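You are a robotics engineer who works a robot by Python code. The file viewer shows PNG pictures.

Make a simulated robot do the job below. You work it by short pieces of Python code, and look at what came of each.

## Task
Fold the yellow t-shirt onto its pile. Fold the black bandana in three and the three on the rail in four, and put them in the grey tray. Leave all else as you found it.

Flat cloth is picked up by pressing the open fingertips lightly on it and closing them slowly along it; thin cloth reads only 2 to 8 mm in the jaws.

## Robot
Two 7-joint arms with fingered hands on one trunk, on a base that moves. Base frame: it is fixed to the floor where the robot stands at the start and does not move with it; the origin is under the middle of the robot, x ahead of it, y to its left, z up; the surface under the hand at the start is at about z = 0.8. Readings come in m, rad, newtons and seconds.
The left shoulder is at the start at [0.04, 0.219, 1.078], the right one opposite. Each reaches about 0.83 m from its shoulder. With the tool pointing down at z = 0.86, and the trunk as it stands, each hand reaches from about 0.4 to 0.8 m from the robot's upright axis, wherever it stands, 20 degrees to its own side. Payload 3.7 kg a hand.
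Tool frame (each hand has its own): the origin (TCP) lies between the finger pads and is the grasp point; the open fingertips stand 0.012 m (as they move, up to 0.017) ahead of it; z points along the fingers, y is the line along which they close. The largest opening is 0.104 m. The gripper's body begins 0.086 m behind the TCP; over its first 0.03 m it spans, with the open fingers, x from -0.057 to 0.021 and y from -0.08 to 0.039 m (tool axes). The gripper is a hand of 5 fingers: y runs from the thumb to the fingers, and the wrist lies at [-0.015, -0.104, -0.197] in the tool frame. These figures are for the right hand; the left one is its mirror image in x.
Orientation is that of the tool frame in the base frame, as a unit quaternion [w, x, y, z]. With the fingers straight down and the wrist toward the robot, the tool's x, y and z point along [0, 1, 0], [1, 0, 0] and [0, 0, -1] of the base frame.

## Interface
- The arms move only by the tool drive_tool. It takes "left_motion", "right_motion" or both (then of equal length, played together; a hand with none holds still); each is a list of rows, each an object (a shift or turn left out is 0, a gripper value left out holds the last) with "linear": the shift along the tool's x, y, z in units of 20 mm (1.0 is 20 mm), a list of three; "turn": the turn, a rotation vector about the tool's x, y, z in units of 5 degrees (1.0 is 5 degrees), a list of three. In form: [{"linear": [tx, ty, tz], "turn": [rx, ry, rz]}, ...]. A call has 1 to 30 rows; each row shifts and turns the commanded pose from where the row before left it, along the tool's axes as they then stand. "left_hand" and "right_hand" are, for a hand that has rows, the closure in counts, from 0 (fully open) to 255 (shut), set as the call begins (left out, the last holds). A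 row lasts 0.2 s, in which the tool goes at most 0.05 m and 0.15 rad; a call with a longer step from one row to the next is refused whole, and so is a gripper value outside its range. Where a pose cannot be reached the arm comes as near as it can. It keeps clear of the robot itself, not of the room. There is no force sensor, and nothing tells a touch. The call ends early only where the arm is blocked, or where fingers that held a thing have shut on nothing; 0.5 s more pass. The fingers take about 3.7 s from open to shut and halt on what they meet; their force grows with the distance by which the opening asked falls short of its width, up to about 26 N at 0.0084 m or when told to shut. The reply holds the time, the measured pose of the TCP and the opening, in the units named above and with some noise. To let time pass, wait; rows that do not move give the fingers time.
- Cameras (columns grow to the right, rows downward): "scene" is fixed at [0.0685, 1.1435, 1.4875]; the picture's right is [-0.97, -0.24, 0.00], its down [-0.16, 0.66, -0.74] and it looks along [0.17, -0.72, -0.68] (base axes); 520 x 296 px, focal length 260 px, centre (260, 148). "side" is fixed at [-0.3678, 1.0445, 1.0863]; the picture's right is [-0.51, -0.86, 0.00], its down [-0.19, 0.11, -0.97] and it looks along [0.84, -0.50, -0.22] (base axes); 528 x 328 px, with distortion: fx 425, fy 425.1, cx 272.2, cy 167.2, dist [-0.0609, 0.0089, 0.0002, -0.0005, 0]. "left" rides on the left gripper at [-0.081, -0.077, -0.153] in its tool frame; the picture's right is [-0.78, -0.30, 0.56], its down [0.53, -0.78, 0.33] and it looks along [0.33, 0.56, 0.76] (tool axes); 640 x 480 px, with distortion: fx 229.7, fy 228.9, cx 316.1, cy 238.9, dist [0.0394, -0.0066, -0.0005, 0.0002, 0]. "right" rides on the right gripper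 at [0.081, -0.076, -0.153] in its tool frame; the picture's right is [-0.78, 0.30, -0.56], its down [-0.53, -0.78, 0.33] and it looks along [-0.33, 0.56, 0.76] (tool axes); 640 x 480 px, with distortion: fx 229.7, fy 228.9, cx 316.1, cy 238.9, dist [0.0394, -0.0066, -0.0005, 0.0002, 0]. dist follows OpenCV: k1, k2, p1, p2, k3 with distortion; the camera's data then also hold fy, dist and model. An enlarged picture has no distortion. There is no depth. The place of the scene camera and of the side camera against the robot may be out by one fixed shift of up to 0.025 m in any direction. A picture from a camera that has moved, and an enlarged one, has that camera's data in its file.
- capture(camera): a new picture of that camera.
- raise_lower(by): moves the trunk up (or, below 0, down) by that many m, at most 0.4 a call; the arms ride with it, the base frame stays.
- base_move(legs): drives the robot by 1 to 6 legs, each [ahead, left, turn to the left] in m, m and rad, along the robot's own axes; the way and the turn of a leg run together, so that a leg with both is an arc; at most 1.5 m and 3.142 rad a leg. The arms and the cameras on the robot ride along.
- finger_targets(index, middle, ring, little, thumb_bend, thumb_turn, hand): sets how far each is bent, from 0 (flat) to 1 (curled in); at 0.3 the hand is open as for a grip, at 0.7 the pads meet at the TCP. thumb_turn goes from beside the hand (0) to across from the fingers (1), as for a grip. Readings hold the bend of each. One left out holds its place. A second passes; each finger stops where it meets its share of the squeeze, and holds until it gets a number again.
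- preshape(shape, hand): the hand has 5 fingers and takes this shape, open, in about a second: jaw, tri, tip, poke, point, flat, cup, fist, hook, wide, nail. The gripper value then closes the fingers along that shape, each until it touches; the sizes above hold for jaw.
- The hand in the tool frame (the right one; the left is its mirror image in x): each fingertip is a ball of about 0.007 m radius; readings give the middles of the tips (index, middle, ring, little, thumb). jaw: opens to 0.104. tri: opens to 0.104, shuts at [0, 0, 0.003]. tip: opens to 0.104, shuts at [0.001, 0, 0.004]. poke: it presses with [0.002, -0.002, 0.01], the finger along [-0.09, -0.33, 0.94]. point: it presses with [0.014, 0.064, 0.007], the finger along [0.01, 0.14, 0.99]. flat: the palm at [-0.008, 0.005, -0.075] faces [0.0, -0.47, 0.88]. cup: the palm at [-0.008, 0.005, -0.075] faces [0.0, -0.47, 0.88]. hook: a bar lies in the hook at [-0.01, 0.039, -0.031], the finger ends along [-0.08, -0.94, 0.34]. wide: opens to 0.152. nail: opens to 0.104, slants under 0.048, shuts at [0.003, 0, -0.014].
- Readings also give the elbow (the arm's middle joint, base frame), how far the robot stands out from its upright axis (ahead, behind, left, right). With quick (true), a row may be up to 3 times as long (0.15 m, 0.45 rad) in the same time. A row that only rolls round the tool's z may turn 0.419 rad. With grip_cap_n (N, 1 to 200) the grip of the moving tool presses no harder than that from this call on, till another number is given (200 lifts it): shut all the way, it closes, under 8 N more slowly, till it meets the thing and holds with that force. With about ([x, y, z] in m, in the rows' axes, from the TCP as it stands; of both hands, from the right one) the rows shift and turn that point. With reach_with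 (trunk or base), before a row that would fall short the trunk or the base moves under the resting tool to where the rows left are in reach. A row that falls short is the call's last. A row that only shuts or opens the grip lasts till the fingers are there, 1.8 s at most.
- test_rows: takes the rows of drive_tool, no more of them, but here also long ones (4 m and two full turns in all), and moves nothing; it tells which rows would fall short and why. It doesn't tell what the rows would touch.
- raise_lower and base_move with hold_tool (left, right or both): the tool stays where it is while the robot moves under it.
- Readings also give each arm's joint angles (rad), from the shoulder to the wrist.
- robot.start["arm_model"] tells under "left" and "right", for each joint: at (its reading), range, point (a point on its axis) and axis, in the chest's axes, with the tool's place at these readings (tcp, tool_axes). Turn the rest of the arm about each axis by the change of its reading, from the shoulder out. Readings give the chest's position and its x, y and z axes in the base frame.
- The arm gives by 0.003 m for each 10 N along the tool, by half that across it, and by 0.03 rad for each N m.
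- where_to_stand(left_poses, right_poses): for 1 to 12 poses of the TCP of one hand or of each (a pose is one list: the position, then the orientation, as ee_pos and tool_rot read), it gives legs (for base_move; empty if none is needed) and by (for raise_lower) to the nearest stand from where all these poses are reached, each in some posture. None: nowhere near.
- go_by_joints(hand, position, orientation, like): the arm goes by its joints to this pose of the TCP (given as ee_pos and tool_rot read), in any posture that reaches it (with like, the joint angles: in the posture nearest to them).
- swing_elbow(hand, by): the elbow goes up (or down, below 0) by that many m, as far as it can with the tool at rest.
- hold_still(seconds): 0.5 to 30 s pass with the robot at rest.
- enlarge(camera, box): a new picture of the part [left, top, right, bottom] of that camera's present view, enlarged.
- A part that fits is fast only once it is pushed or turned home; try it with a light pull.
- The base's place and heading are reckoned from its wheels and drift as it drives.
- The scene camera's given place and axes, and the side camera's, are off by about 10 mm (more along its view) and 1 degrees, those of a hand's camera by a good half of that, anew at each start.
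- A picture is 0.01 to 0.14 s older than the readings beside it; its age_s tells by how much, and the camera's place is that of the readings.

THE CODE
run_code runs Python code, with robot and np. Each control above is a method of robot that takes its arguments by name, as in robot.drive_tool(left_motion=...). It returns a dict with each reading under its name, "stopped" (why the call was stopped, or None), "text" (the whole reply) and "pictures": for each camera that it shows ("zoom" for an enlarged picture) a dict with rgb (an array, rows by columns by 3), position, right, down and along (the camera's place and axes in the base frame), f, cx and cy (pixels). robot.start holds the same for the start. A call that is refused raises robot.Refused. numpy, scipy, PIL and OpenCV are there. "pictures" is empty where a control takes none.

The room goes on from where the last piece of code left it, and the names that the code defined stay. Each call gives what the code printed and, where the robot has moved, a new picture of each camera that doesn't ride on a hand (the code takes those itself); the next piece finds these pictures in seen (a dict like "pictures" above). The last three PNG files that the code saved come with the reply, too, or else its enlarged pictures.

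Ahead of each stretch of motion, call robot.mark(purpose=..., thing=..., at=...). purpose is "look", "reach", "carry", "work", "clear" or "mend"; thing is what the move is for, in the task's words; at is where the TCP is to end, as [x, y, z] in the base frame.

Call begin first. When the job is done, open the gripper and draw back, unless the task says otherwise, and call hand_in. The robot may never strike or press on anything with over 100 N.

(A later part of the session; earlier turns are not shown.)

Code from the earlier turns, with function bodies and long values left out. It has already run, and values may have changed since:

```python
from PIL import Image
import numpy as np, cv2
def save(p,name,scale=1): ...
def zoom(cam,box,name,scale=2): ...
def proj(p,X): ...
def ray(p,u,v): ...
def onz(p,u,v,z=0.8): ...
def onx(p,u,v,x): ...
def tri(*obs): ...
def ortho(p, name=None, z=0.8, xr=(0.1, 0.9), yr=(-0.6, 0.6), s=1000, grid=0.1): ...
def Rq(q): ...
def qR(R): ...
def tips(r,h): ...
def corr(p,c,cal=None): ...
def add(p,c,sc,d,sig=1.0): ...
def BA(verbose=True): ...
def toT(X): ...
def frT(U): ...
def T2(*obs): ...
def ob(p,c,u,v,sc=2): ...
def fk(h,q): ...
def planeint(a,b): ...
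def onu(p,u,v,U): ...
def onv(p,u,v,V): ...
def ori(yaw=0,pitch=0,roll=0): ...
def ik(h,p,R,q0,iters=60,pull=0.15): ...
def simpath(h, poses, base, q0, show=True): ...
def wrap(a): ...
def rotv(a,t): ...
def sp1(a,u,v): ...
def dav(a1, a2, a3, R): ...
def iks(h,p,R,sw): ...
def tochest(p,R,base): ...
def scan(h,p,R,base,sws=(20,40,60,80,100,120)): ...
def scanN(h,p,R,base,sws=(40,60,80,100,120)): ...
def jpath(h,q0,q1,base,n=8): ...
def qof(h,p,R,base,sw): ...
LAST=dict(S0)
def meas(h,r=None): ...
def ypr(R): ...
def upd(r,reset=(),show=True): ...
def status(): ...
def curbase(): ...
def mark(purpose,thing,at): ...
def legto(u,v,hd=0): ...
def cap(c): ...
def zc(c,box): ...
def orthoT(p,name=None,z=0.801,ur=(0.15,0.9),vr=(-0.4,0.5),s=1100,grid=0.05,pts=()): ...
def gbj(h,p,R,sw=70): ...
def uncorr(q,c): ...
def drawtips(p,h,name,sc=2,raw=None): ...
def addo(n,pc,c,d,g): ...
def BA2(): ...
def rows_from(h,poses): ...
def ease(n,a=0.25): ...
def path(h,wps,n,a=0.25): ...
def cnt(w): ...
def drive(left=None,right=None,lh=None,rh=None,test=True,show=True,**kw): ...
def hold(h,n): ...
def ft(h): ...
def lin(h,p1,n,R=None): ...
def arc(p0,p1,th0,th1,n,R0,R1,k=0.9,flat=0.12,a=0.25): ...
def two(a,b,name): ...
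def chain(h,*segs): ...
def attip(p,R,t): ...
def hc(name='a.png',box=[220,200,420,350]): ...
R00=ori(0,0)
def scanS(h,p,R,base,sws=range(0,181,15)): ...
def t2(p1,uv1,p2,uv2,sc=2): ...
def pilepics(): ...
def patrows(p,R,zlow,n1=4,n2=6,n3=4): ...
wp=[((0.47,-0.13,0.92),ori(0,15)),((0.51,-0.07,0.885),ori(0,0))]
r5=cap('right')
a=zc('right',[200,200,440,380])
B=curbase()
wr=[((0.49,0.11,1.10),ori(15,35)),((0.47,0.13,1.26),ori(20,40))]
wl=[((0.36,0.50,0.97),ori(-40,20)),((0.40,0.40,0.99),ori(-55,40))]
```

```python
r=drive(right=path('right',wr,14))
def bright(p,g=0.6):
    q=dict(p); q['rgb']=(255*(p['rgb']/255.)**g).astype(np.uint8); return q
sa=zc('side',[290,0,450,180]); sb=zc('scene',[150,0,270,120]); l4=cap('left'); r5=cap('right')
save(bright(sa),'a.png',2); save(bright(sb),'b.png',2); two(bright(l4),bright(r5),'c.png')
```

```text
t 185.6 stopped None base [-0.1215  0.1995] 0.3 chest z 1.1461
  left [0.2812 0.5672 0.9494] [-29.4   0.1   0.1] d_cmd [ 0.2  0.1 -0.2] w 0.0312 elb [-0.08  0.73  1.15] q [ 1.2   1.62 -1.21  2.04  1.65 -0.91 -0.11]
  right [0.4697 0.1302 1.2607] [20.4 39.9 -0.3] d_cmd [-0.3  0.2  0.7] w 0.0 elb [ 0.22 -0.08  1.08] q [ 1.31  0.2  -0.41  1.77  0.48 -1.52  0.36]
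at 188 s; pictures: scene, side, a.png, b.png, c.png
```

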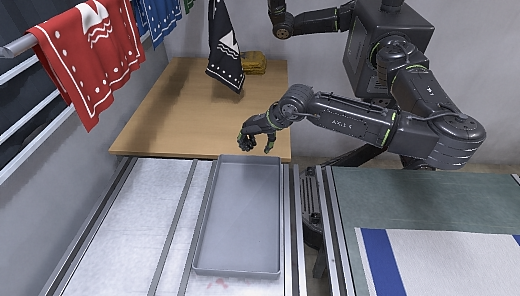

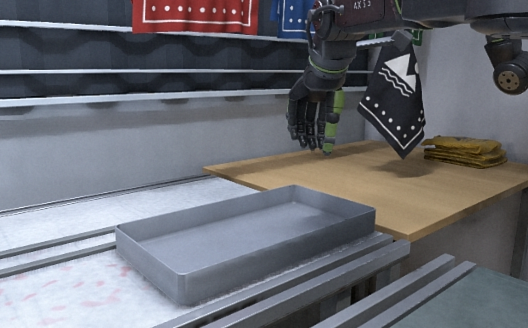

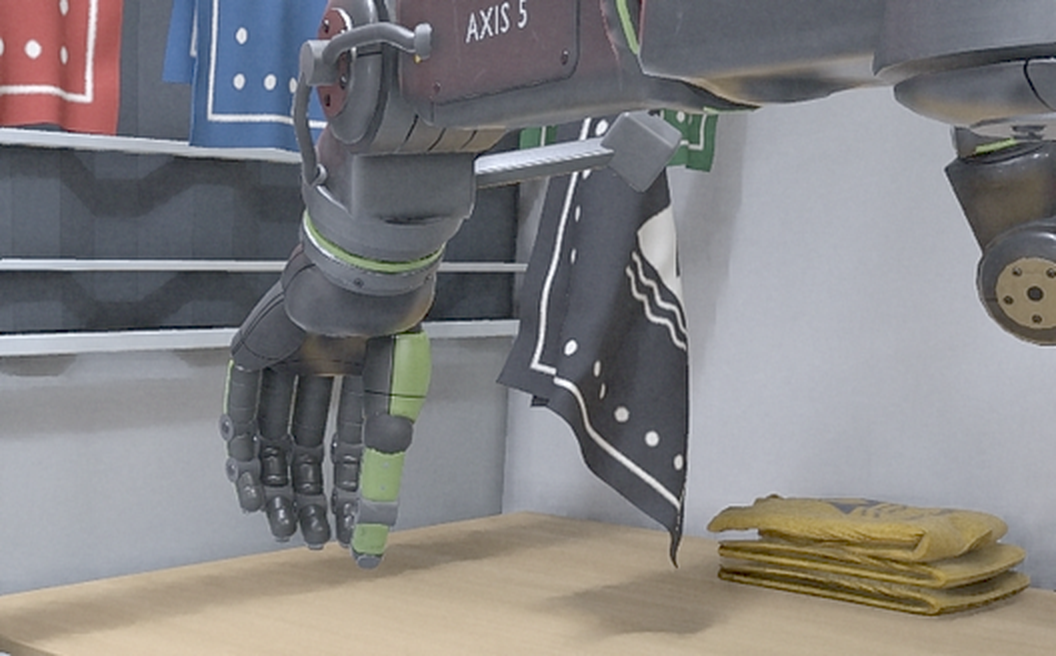

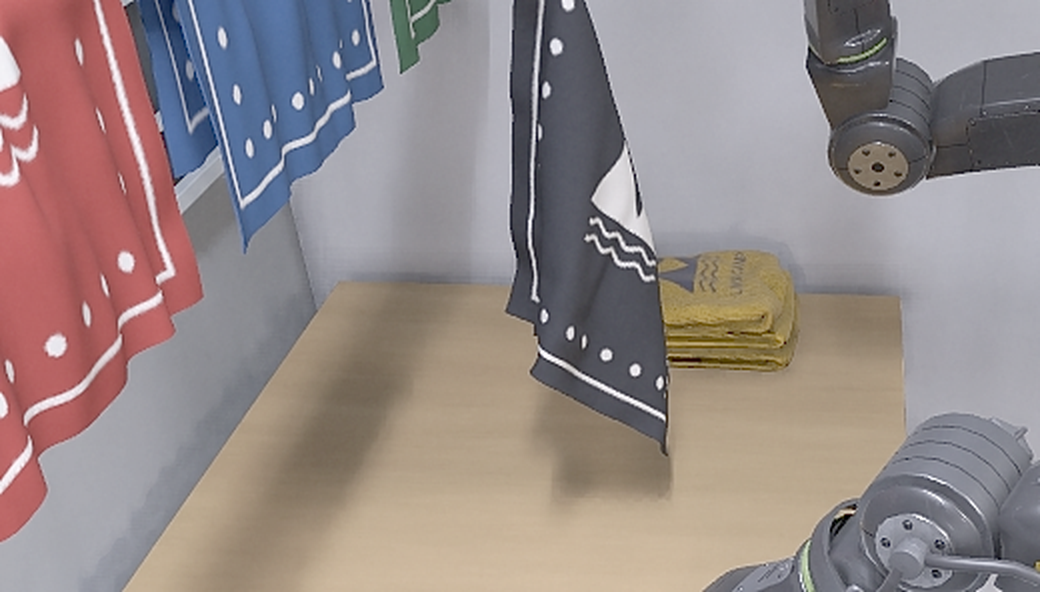

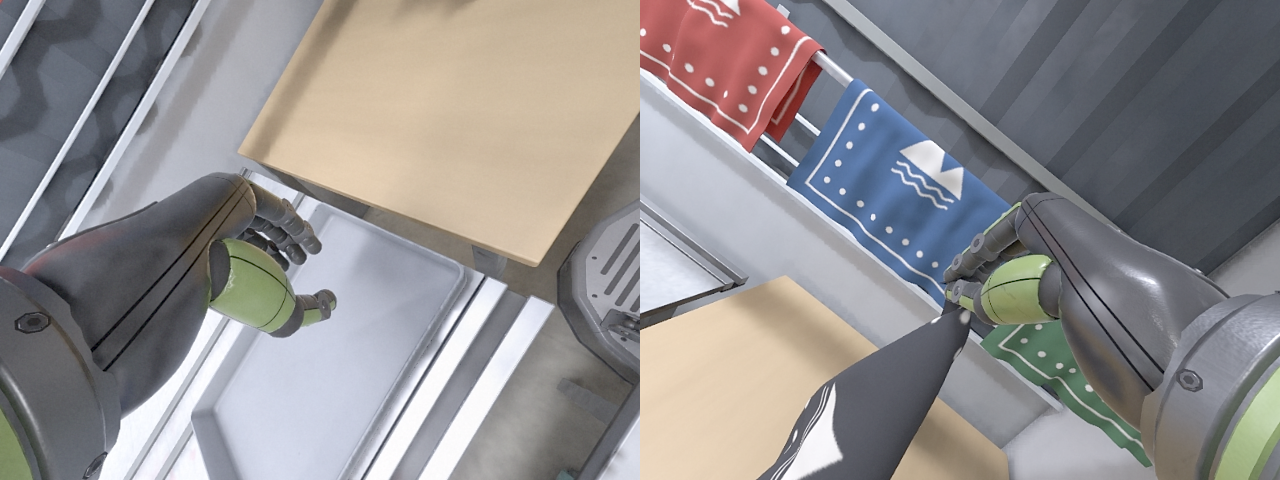

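```python
sa=zc('side',[330,20,450,170]); sb=zc('scene',[180,0,270,110]); r5=cap('right')
save(bright(sa),'a.png',2); save(bright(sb),'b.png',2); save(bright(r5),'c.png',1.5)
```

```text
at 192 s; pictures: a.png, b.png, c.png
```

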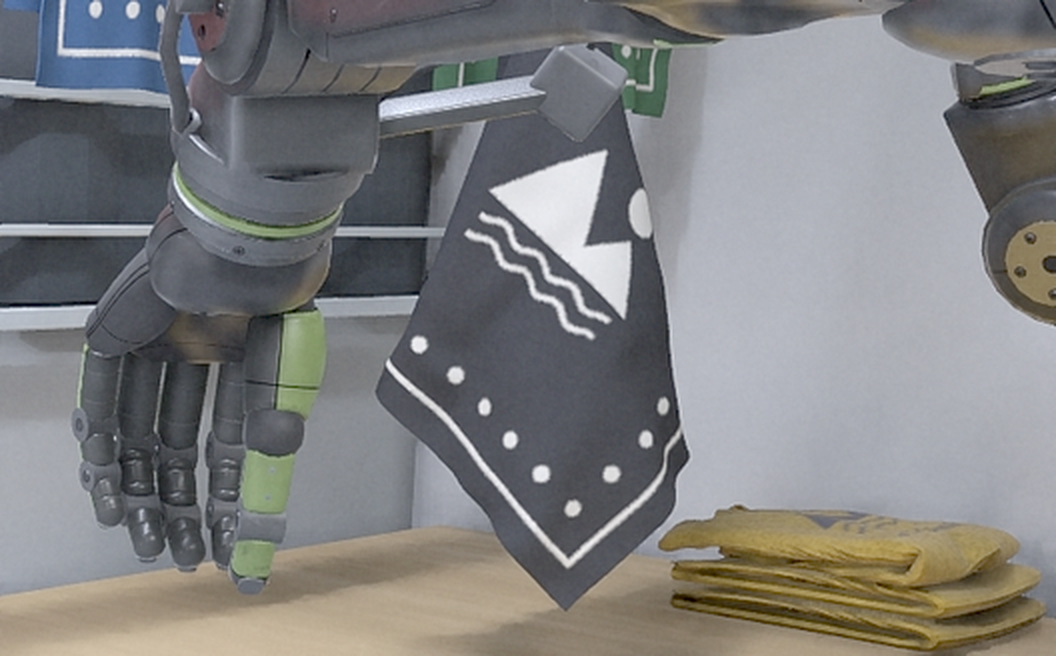

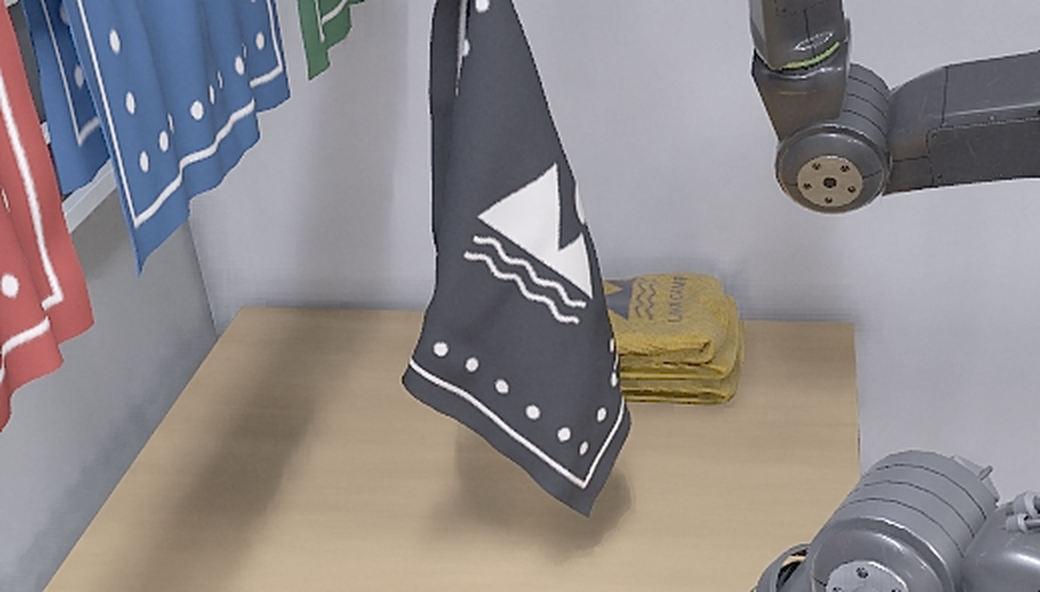

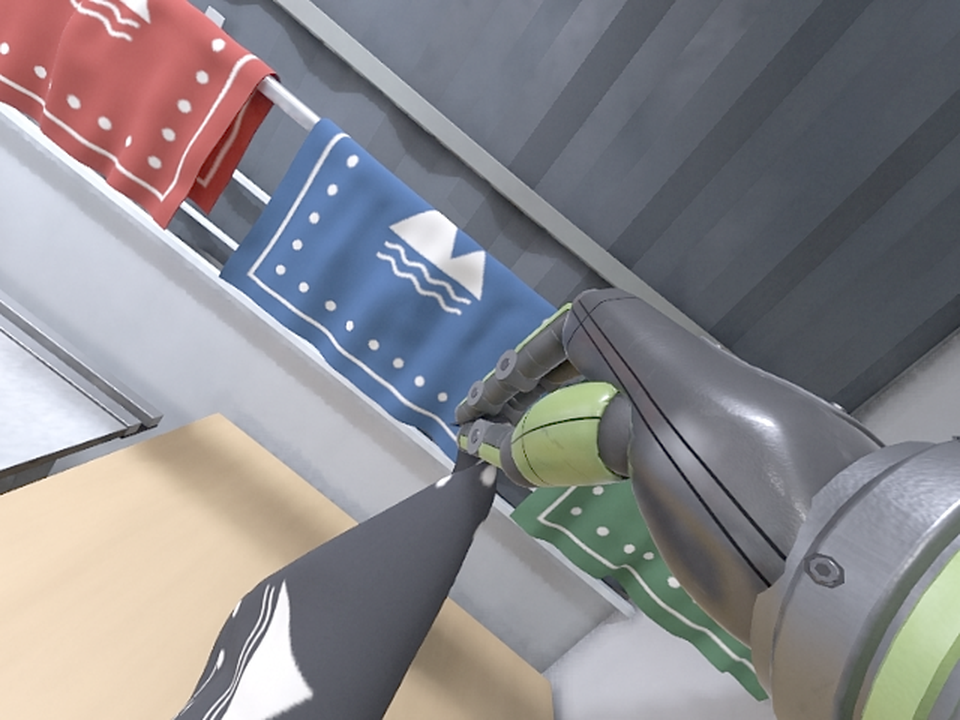

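```python
robot.hold_still(seconds=6)
ims=[]
for k in range(4):
    a=zc('side',[340,20,440,170]); b=zc('scene',[185,0,265,110]); ims.append((a,b))
I=Image.new('RGB',(4*264,328+296))
for k,(a,b) in enumerate(ims):
    I.paste(Image.fromarray(bright(a)['rgb'][:,132:396]),(264*k,0)); I.paste(Image.fromarray(bright(b)['rgb'][:,128:392]),(264*k,328))
I.resize((1584,936)).save('a.png')
r5=cap('right'); save(bright(r5),'b.png',1.5); save(bright(ims[-1][0]),'c.png',2)
```

```text
at 199 s; pictures: scene, side, a.png, b.png, c.png
```

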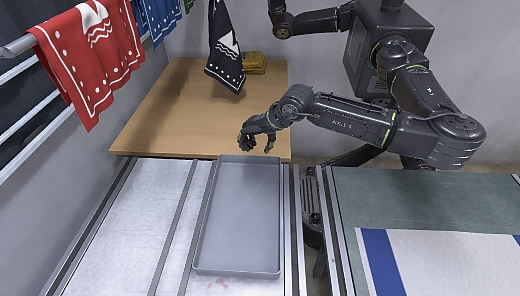

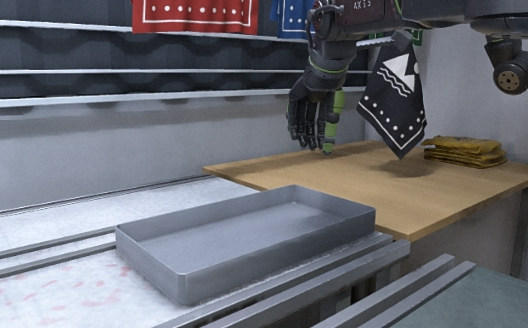

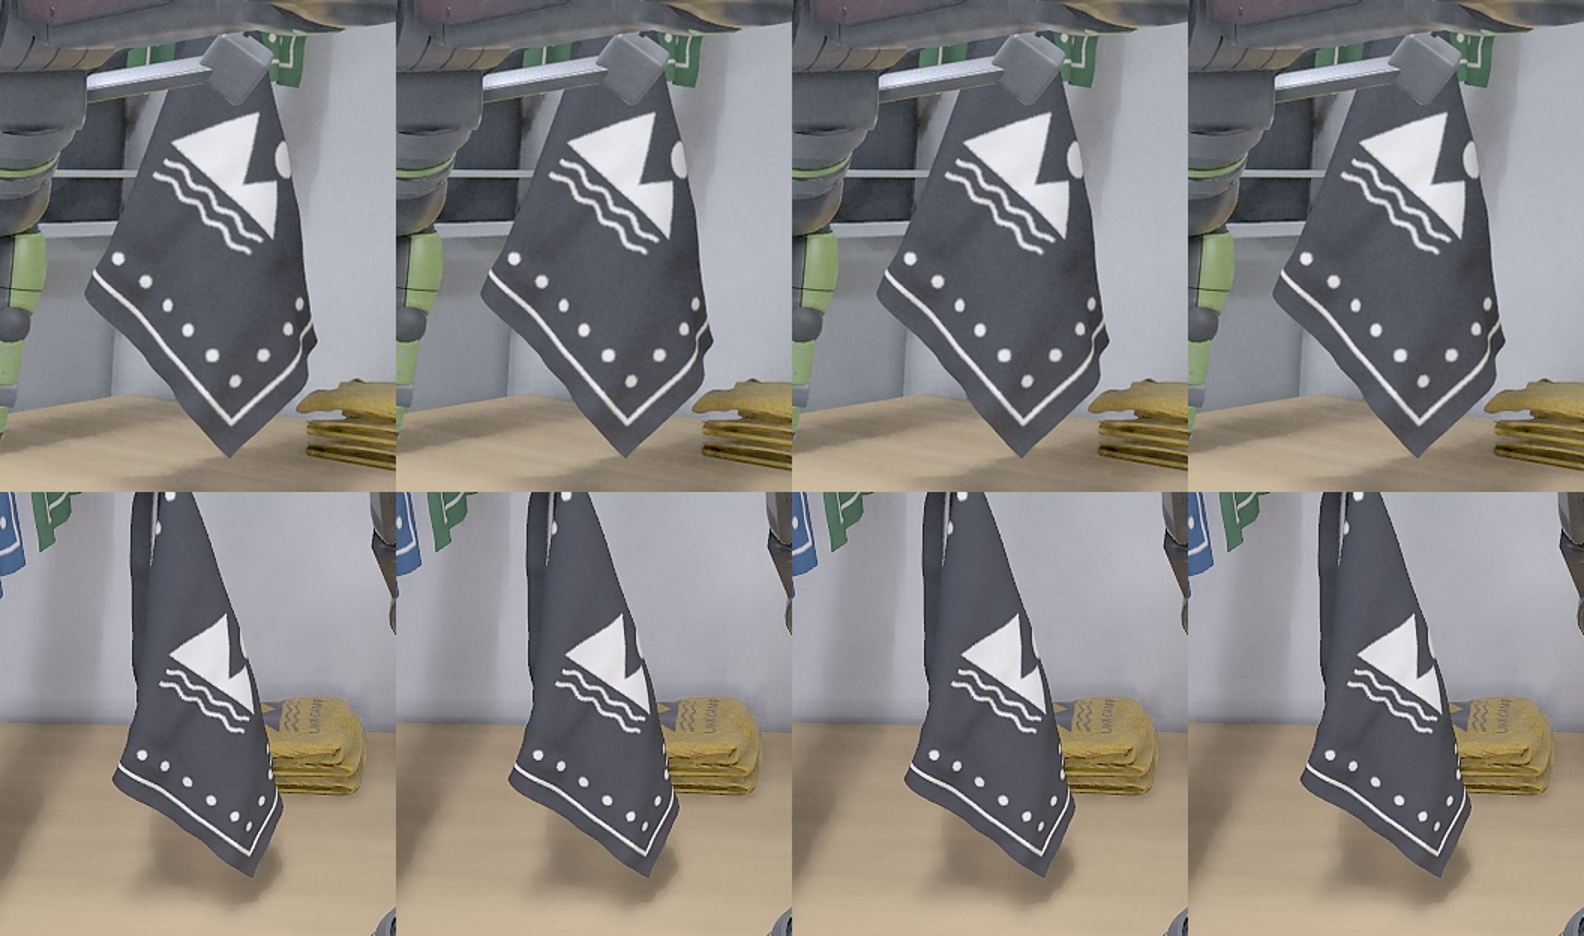

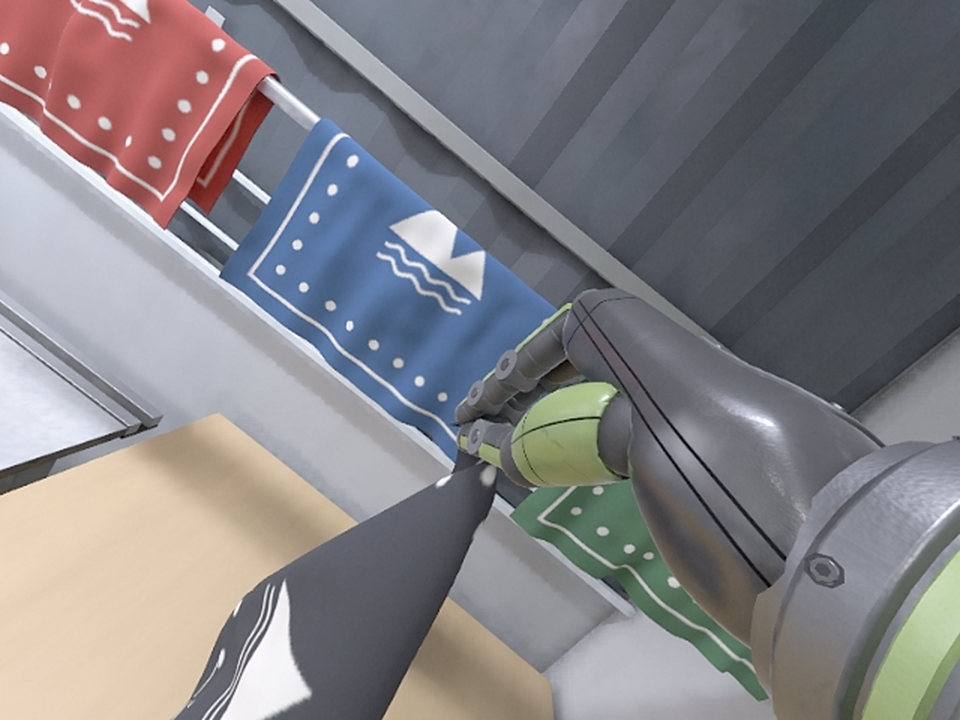

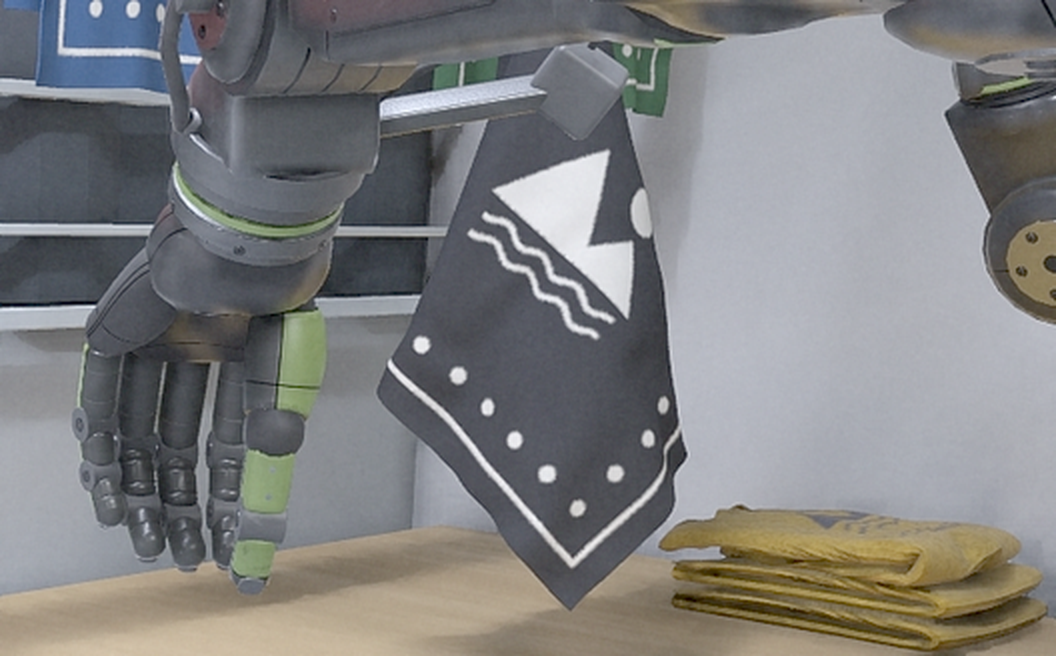

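```python
A=[(418,344),(456,375),(485,407),(510,440),(542,474),(572,508),(611,473),(646,438),(663,405),(566,610)]
Bq=[(440,349),(472,365),(502,387),(533,412),(564,434),(584,448),(601,414),(614,380),(612,345),(588,517)]
for a,b in zip(A,Bq): print(t2(sa,a,sb,b))
print(t2(sa,(490,191),sb,(478,217)),t2(sa,(607,150),sb,(555,163)),t2(sa,(626,318),sb,(591,298)))
```

```text
(array([0.5108, 0.1623, 1.0068]), [0.0001, 0.0001])
(array([0.4918, 0.1484, 0.9884]), [0.0004, 0.0004])
(array([0.4716, 0.1457, 0.9702]), [0.0006, 0.0006])
(array([0.4489, 0.1504, 0.9528]), [0.0004, 0.0004])
(array([0.4267, 0.1487, 0.9346]), [0.0007, 0.0007])
(array([0.4144, 0.1336, 0.9144]), [0.0006, 0.0006])
(array([0.402 , 0.1156, 0.9348]), [0.001, 0.001])
(array([0.3926, 0.0968, 0.9547]), [0.0015, 0.0015])
(array([0.3961, 0.0747, 0.9727]), [0.0013, 0.0013])
(array([0.4145, 0.1328, 0.852 ]), [0.0014, 0.0014])
(array([0.4753, 0.1483, 1.0973]), [0.0001, 0.0001]) (array([0.4261, 0.107 , 1.1204]), [0.0005, 0.0005]) (array([0.4058, 0.1067, 1.0246]), [0.0012, 0.0012])
at 199 s; pictures: none, as the robot has not moved
```

```python
dirv=np.array([-0.7071,0.7071,0]); c0=np.array([0.497,0.02,0])
def diag(s):
    p=c0+0.41*s*dirv+np.array([0.053,0,0])*(1-s)+0.035*np.sin(np.pi*s)*dirv; p[2]=1.212-0.385*s
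    return (p,ori(30+15*s,48-33*s))
w0=[((0.55,0.02,1.235),ori(30,48))]
simpath('right',w0+[diag(s) for s in (0.05,0.5,1)],curbase(),LAST['right_joint angles'])
mark('work','black bandana',diag(1)[0])
r=drive(right=path('right',w0,12,a=0.45)+[w0[0]]*4,show=False)
r=drive(right=path('right',[diag(s) for s in np.linspace(0.03,0.6,6)],17))
sa=zc('side',[300,60,470,200]); sb=zc('scene',[150,30,300,140]); r5=cap('right')
save(bright(sa),'a.png',2); save(bright(sb),'b.png',2); save(bright(r5),'c.png',1.5)
```

```text
right [0.55  0.02  1.235] err 0.000 q [ 1.18  0.38 -0.2   1.47  0.91 -1.1  -0.15] elb [ 0.2  -0.14  1.05] wr [ 0.37 -0.1   1.29]
right [0.529 0.038 1.193] err 0.000 q [ 1.05  0.39 -0.21  1.61  0.87 -1.11 -0.09] elb [ 0.19 -0.14  1.02] wr [ 0.35 -0.08  1.25]
right [0.354 0.19  1.019] err 0.000 q [ 0.62  0.27 -0.51  2.23  0.48 -1.36  0.27] elb [ 0.11 -0.1   0.91] wr [0.21 0.06 1.13]
right [0.207 0.31  0.827] err 0.000 q [ 0.27  0.11 -1.02  2.14  0.01 -1.31  0.36] elb [ 0.01 -0.04  0.84] wr [0.11 0.19 0.99]
t 206.8 stopped None base [-0.1215  0.1995] 0.3 chest z 1.1459
  left [0.2811 0.5671 0.9495] [-29.4   0.1   0.1] d_cmd [ 0.1 -0.1 -0.1] w 0.0312 elb [-0.08  0.73  1.15] q [ 1.2   1.61 -1.21  2.04  1.65 -0.92 -0.11]
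  right [0.3205 0.2178 0.9809] [38.9 28.1  0.1] d_cmd [-0.2  0.3 -0.1] w 0.0 elb [ 0.09 -0.09  0.89] q [ 0.55  0.24 -0.62  2.28  0.38 -1.38  0.31]
at 207 s; pictures: scene, side, a.png, b.png, c.png
```

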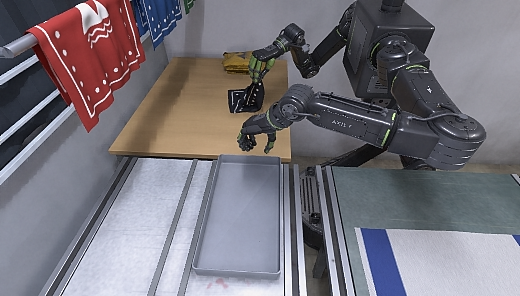

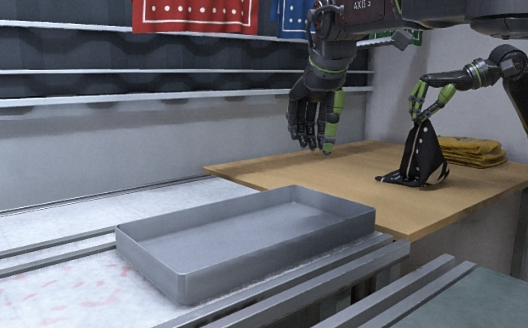

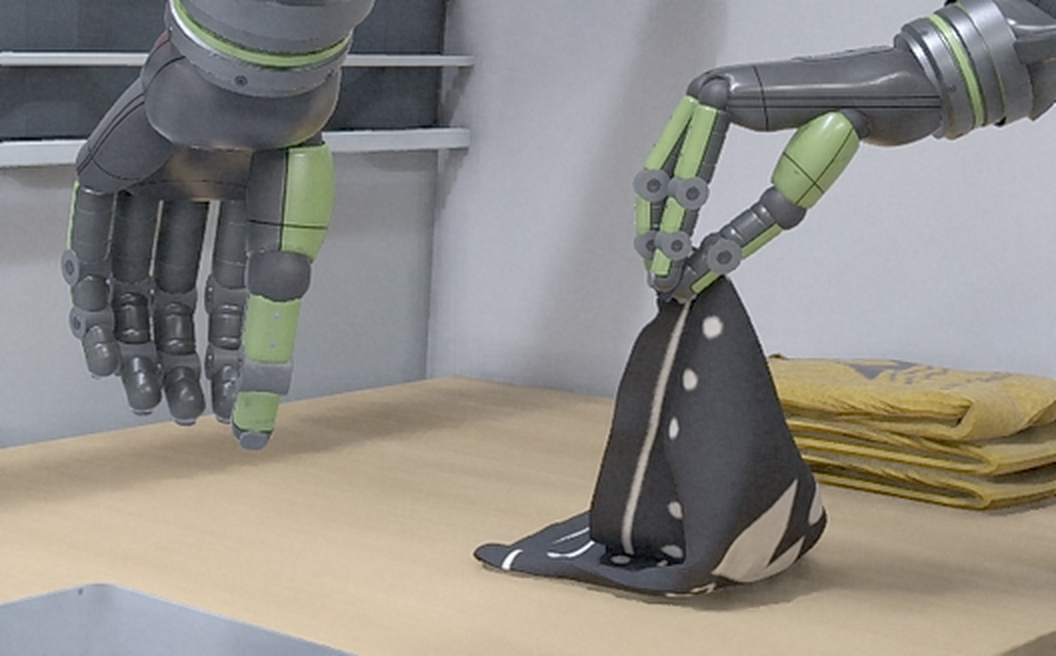

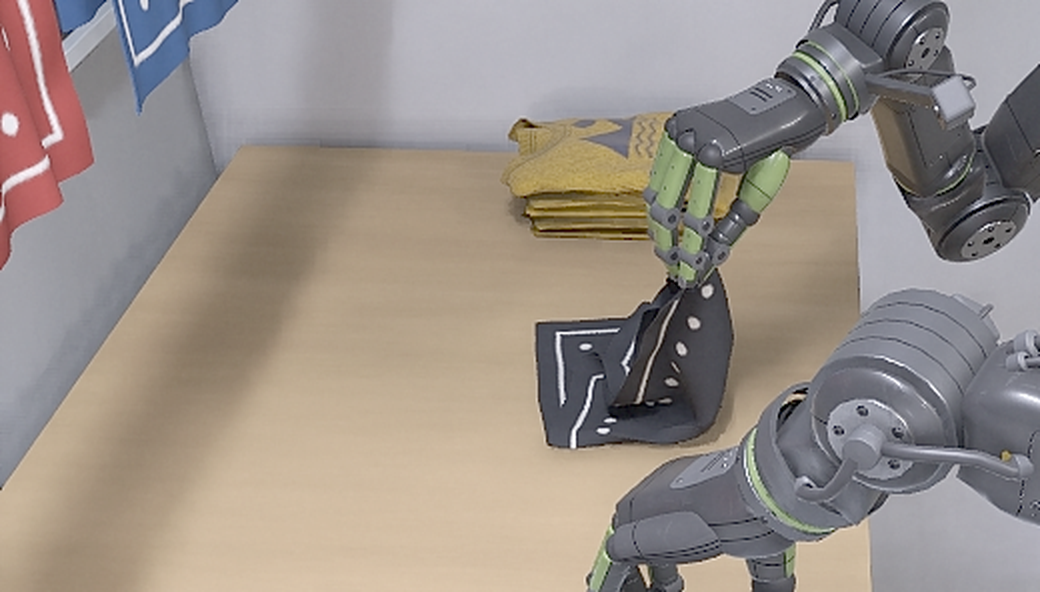

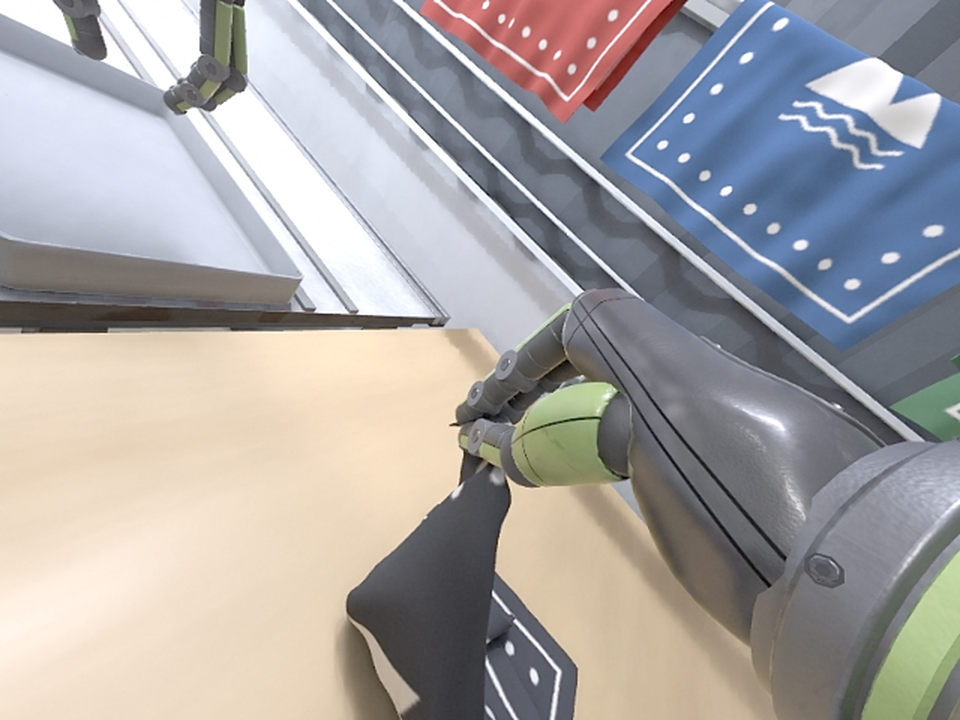

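```python
sa=zc('side',[365,110,465,195]); sb=zc('scene',[220,75,275,120]); r5=zc('right',[200,270,480,480]); l4=cap('left')
save(bright(sa,0.5),'a.png',2); save(bright(sb,0.5),'b.png',2); two(bright(r5,0.5),bright(l4),'c.png')
```

```text
at 207 s; pictures: a.png, b.png, c.png
```

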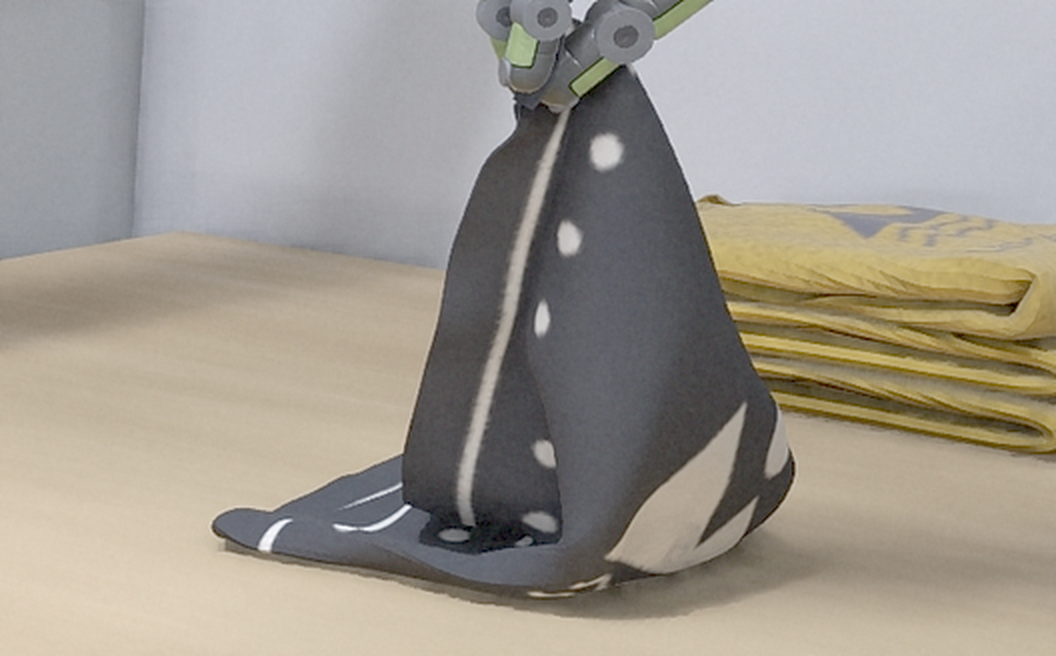

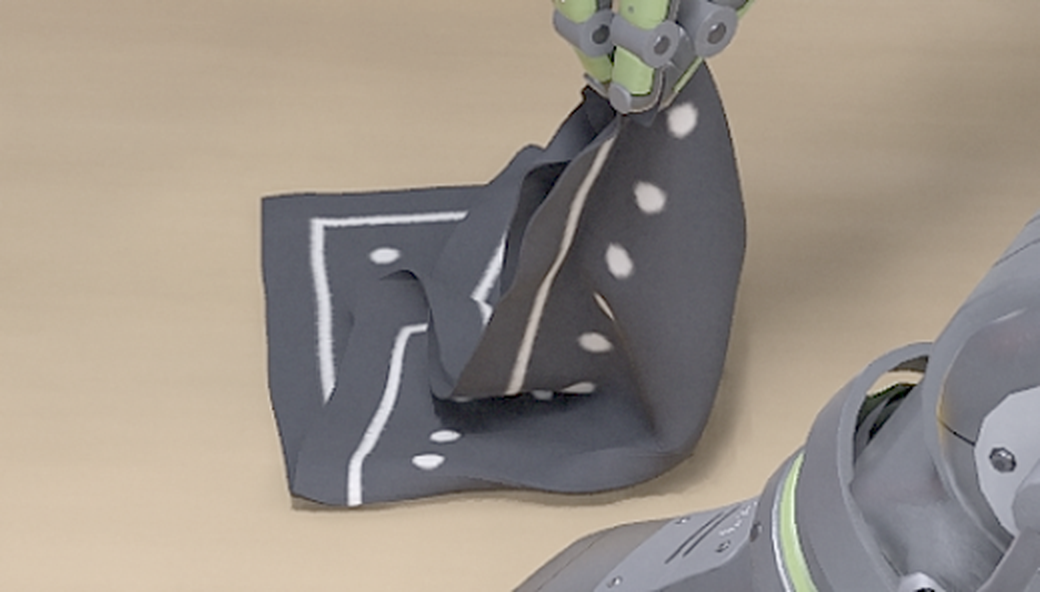

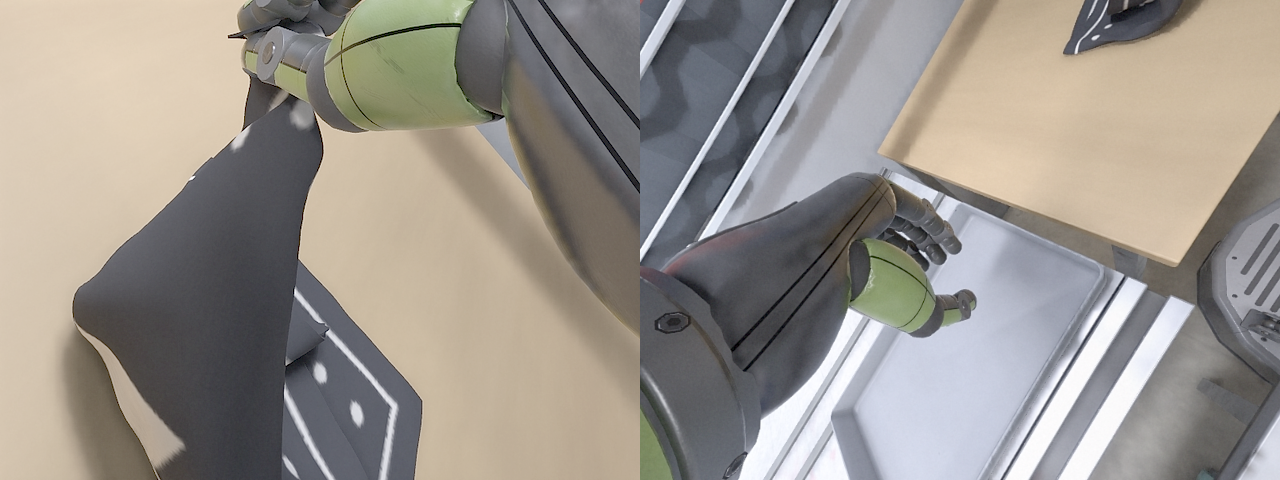

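```python
mark('mend','black bandana',(0.38,0.17,1.15))
r=drive(right=path('right',[((0.36,0.18,1.07),ori(50,25)),((0.39,0.15,1.15),ori(60,20))],12))
robot.hold_still(seconds=1.5)
sa=zc('side',[340,50,470,195]); sb=zc('scene',[195,25,290,125]); r5=cap('right'); l4=cap('left')
save(bright(sa,0.5),'a.png',2); save(bright(sb,0.5),'b.png',2); two(bright(r5,0.5),bright(l4),'c.png')
```

```text
t 209.6 stopped None base [-0.1215  0.1995] 0.3 chest z 1.1459
  left [0.2813 0.5671 0.9494] [-29.4   0.1   0.1] d_cmd [ 0.3 -0.  -0.2] w 0.0312 elb [-0.08  0.73  1.15] q [ 1.2   1.62 -1.21  2.04  1.65 -0.91 -0.11]
  right [0.3899 0.1504 1.1498] [60.  20.2 -0. ] d_cmd [-0.1  0.4 -0.2] w 0.0 elb [ 0.21 -0.11  1.05] q [ 1.19  0.3  -0.36  1.72  1.21 -1.64 -0.08]
at 212 s; pictures: scene, side, a.png, b.png, c.png
```

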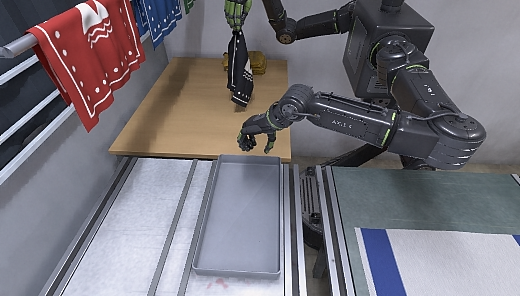

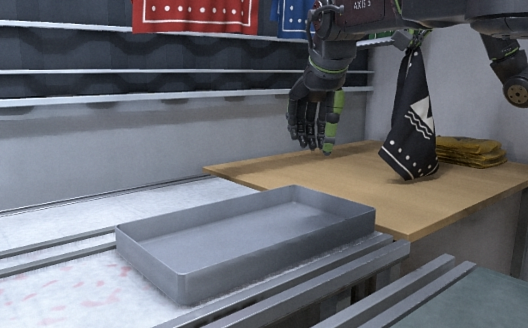

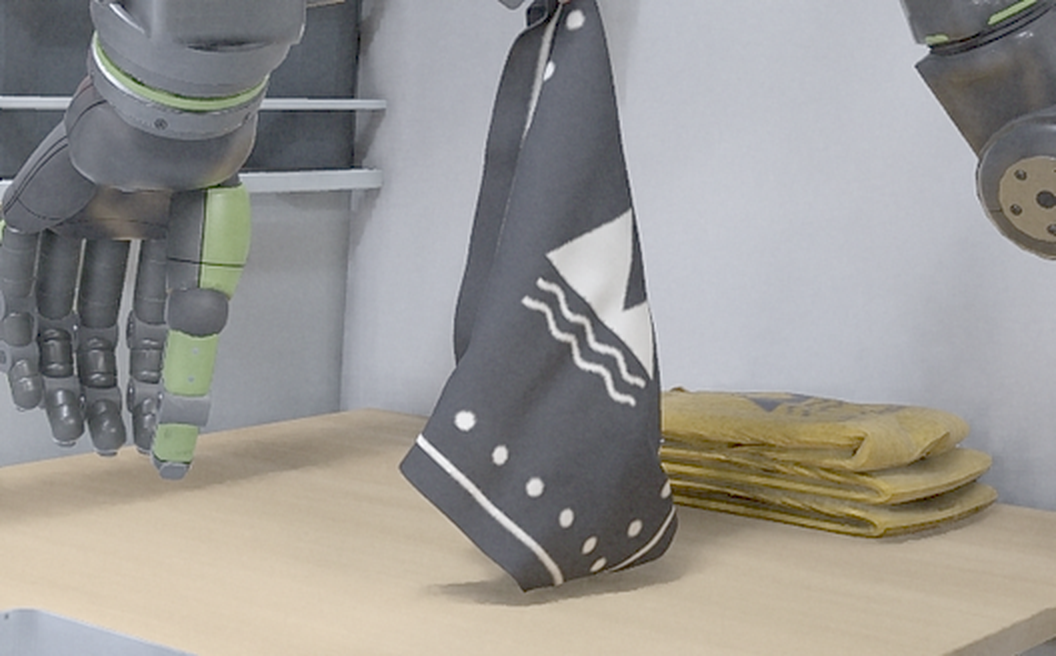

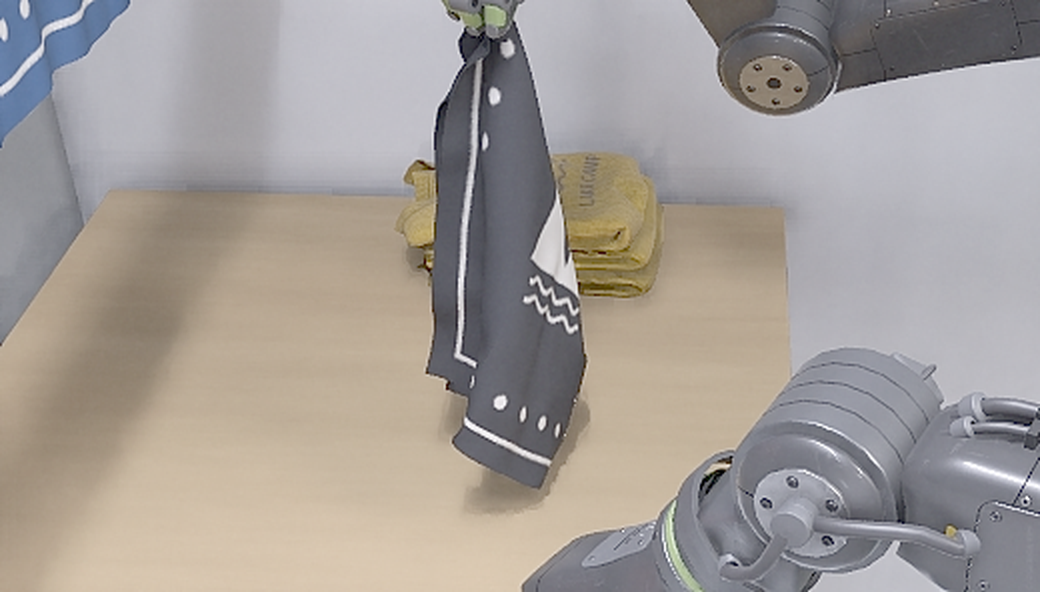

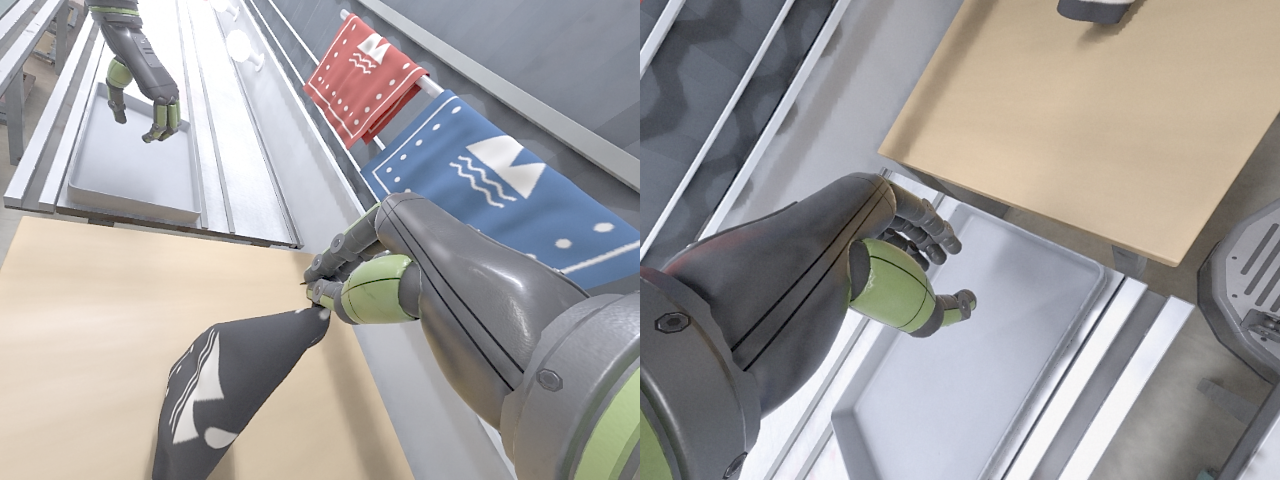

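```python
B=curbase()
wr=[((0.34,0.17,1.18),ori(100,15))]
wl=[((0.40,0.45,0.95),ori(-40,0,-15)),((0.45,0.33,0.93),ori(-50,0,-30))]
simpath('right',wr,B,LAST['right_joint angles']); simpath('left',wl,B,LAST['left_joint angles'])
mark('reach','black bandana second corner',(0.39,0.2,0.91))
r=drive(right=path('right',wr,14,a=0.4),left=path('left',wl,14),lh=cnt(0.04))
robot.hold_still(seconds=2)
sa=zc('side',[340,50,500,195]); sb=zc('scene',[205,25,300,135]); r5=cap('right'); l4=zc('left',[240,60,640,360])
save(bright(sa,0.5),'a.png',2); save(bright(sb,0.5),'b.png',2); save(bright(l4,0.6),'c.png',2)
```

```text
right [0.34 0.17 1.18] err 0.000 q [ 1.43  0.25 -0.53  1.33  1.77 -1.79 -0.57] elb [ 0.23 -0.09  1.12] wr [0.38 0.02 1.34]
left [0.4  0.45 0.95] err 0.000 q [ 1.28  1.02 -1.18  1.51  1.81 -1.13 -0.23] elb [0.09 0.67 1.1 ] wr [0.36 0.57 1.14]
left [0.45 0.33 0.93] err 0.000 q [ 1.3   0.55 -1.18  0.96  1.98 -1.29 -0.43] elb [0.19 0.56 1.08] wr [0.47 0.48 1.09]
t 215.7 stopped None base [-0.1215  0.1995] 0.3 chest z 1.1469
  left [0.45   0.3291 0.9302] [-49.9  -0.1 -29.9] d_cmd [ 0.  -0.9  0.2] w 0.0399 elb [0.18 0.57 1.08] q [ 1.3   0.56 -1.18  0.99  1.97 -1.28 -0.4 ]
  right [0.3402 0.1698 1.1799] [99.9 15.1 -0.1] d_cmd [ 0.2 -0.2 -0.1] w 0.0 elb [ 0.23 -0.1   1.12] q [ 1.44  0.27 -0.55  1.35  1.79 -1.77 -0.57]
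at 218 s; pictures: scene, side, a.png, b.png, c.png
```

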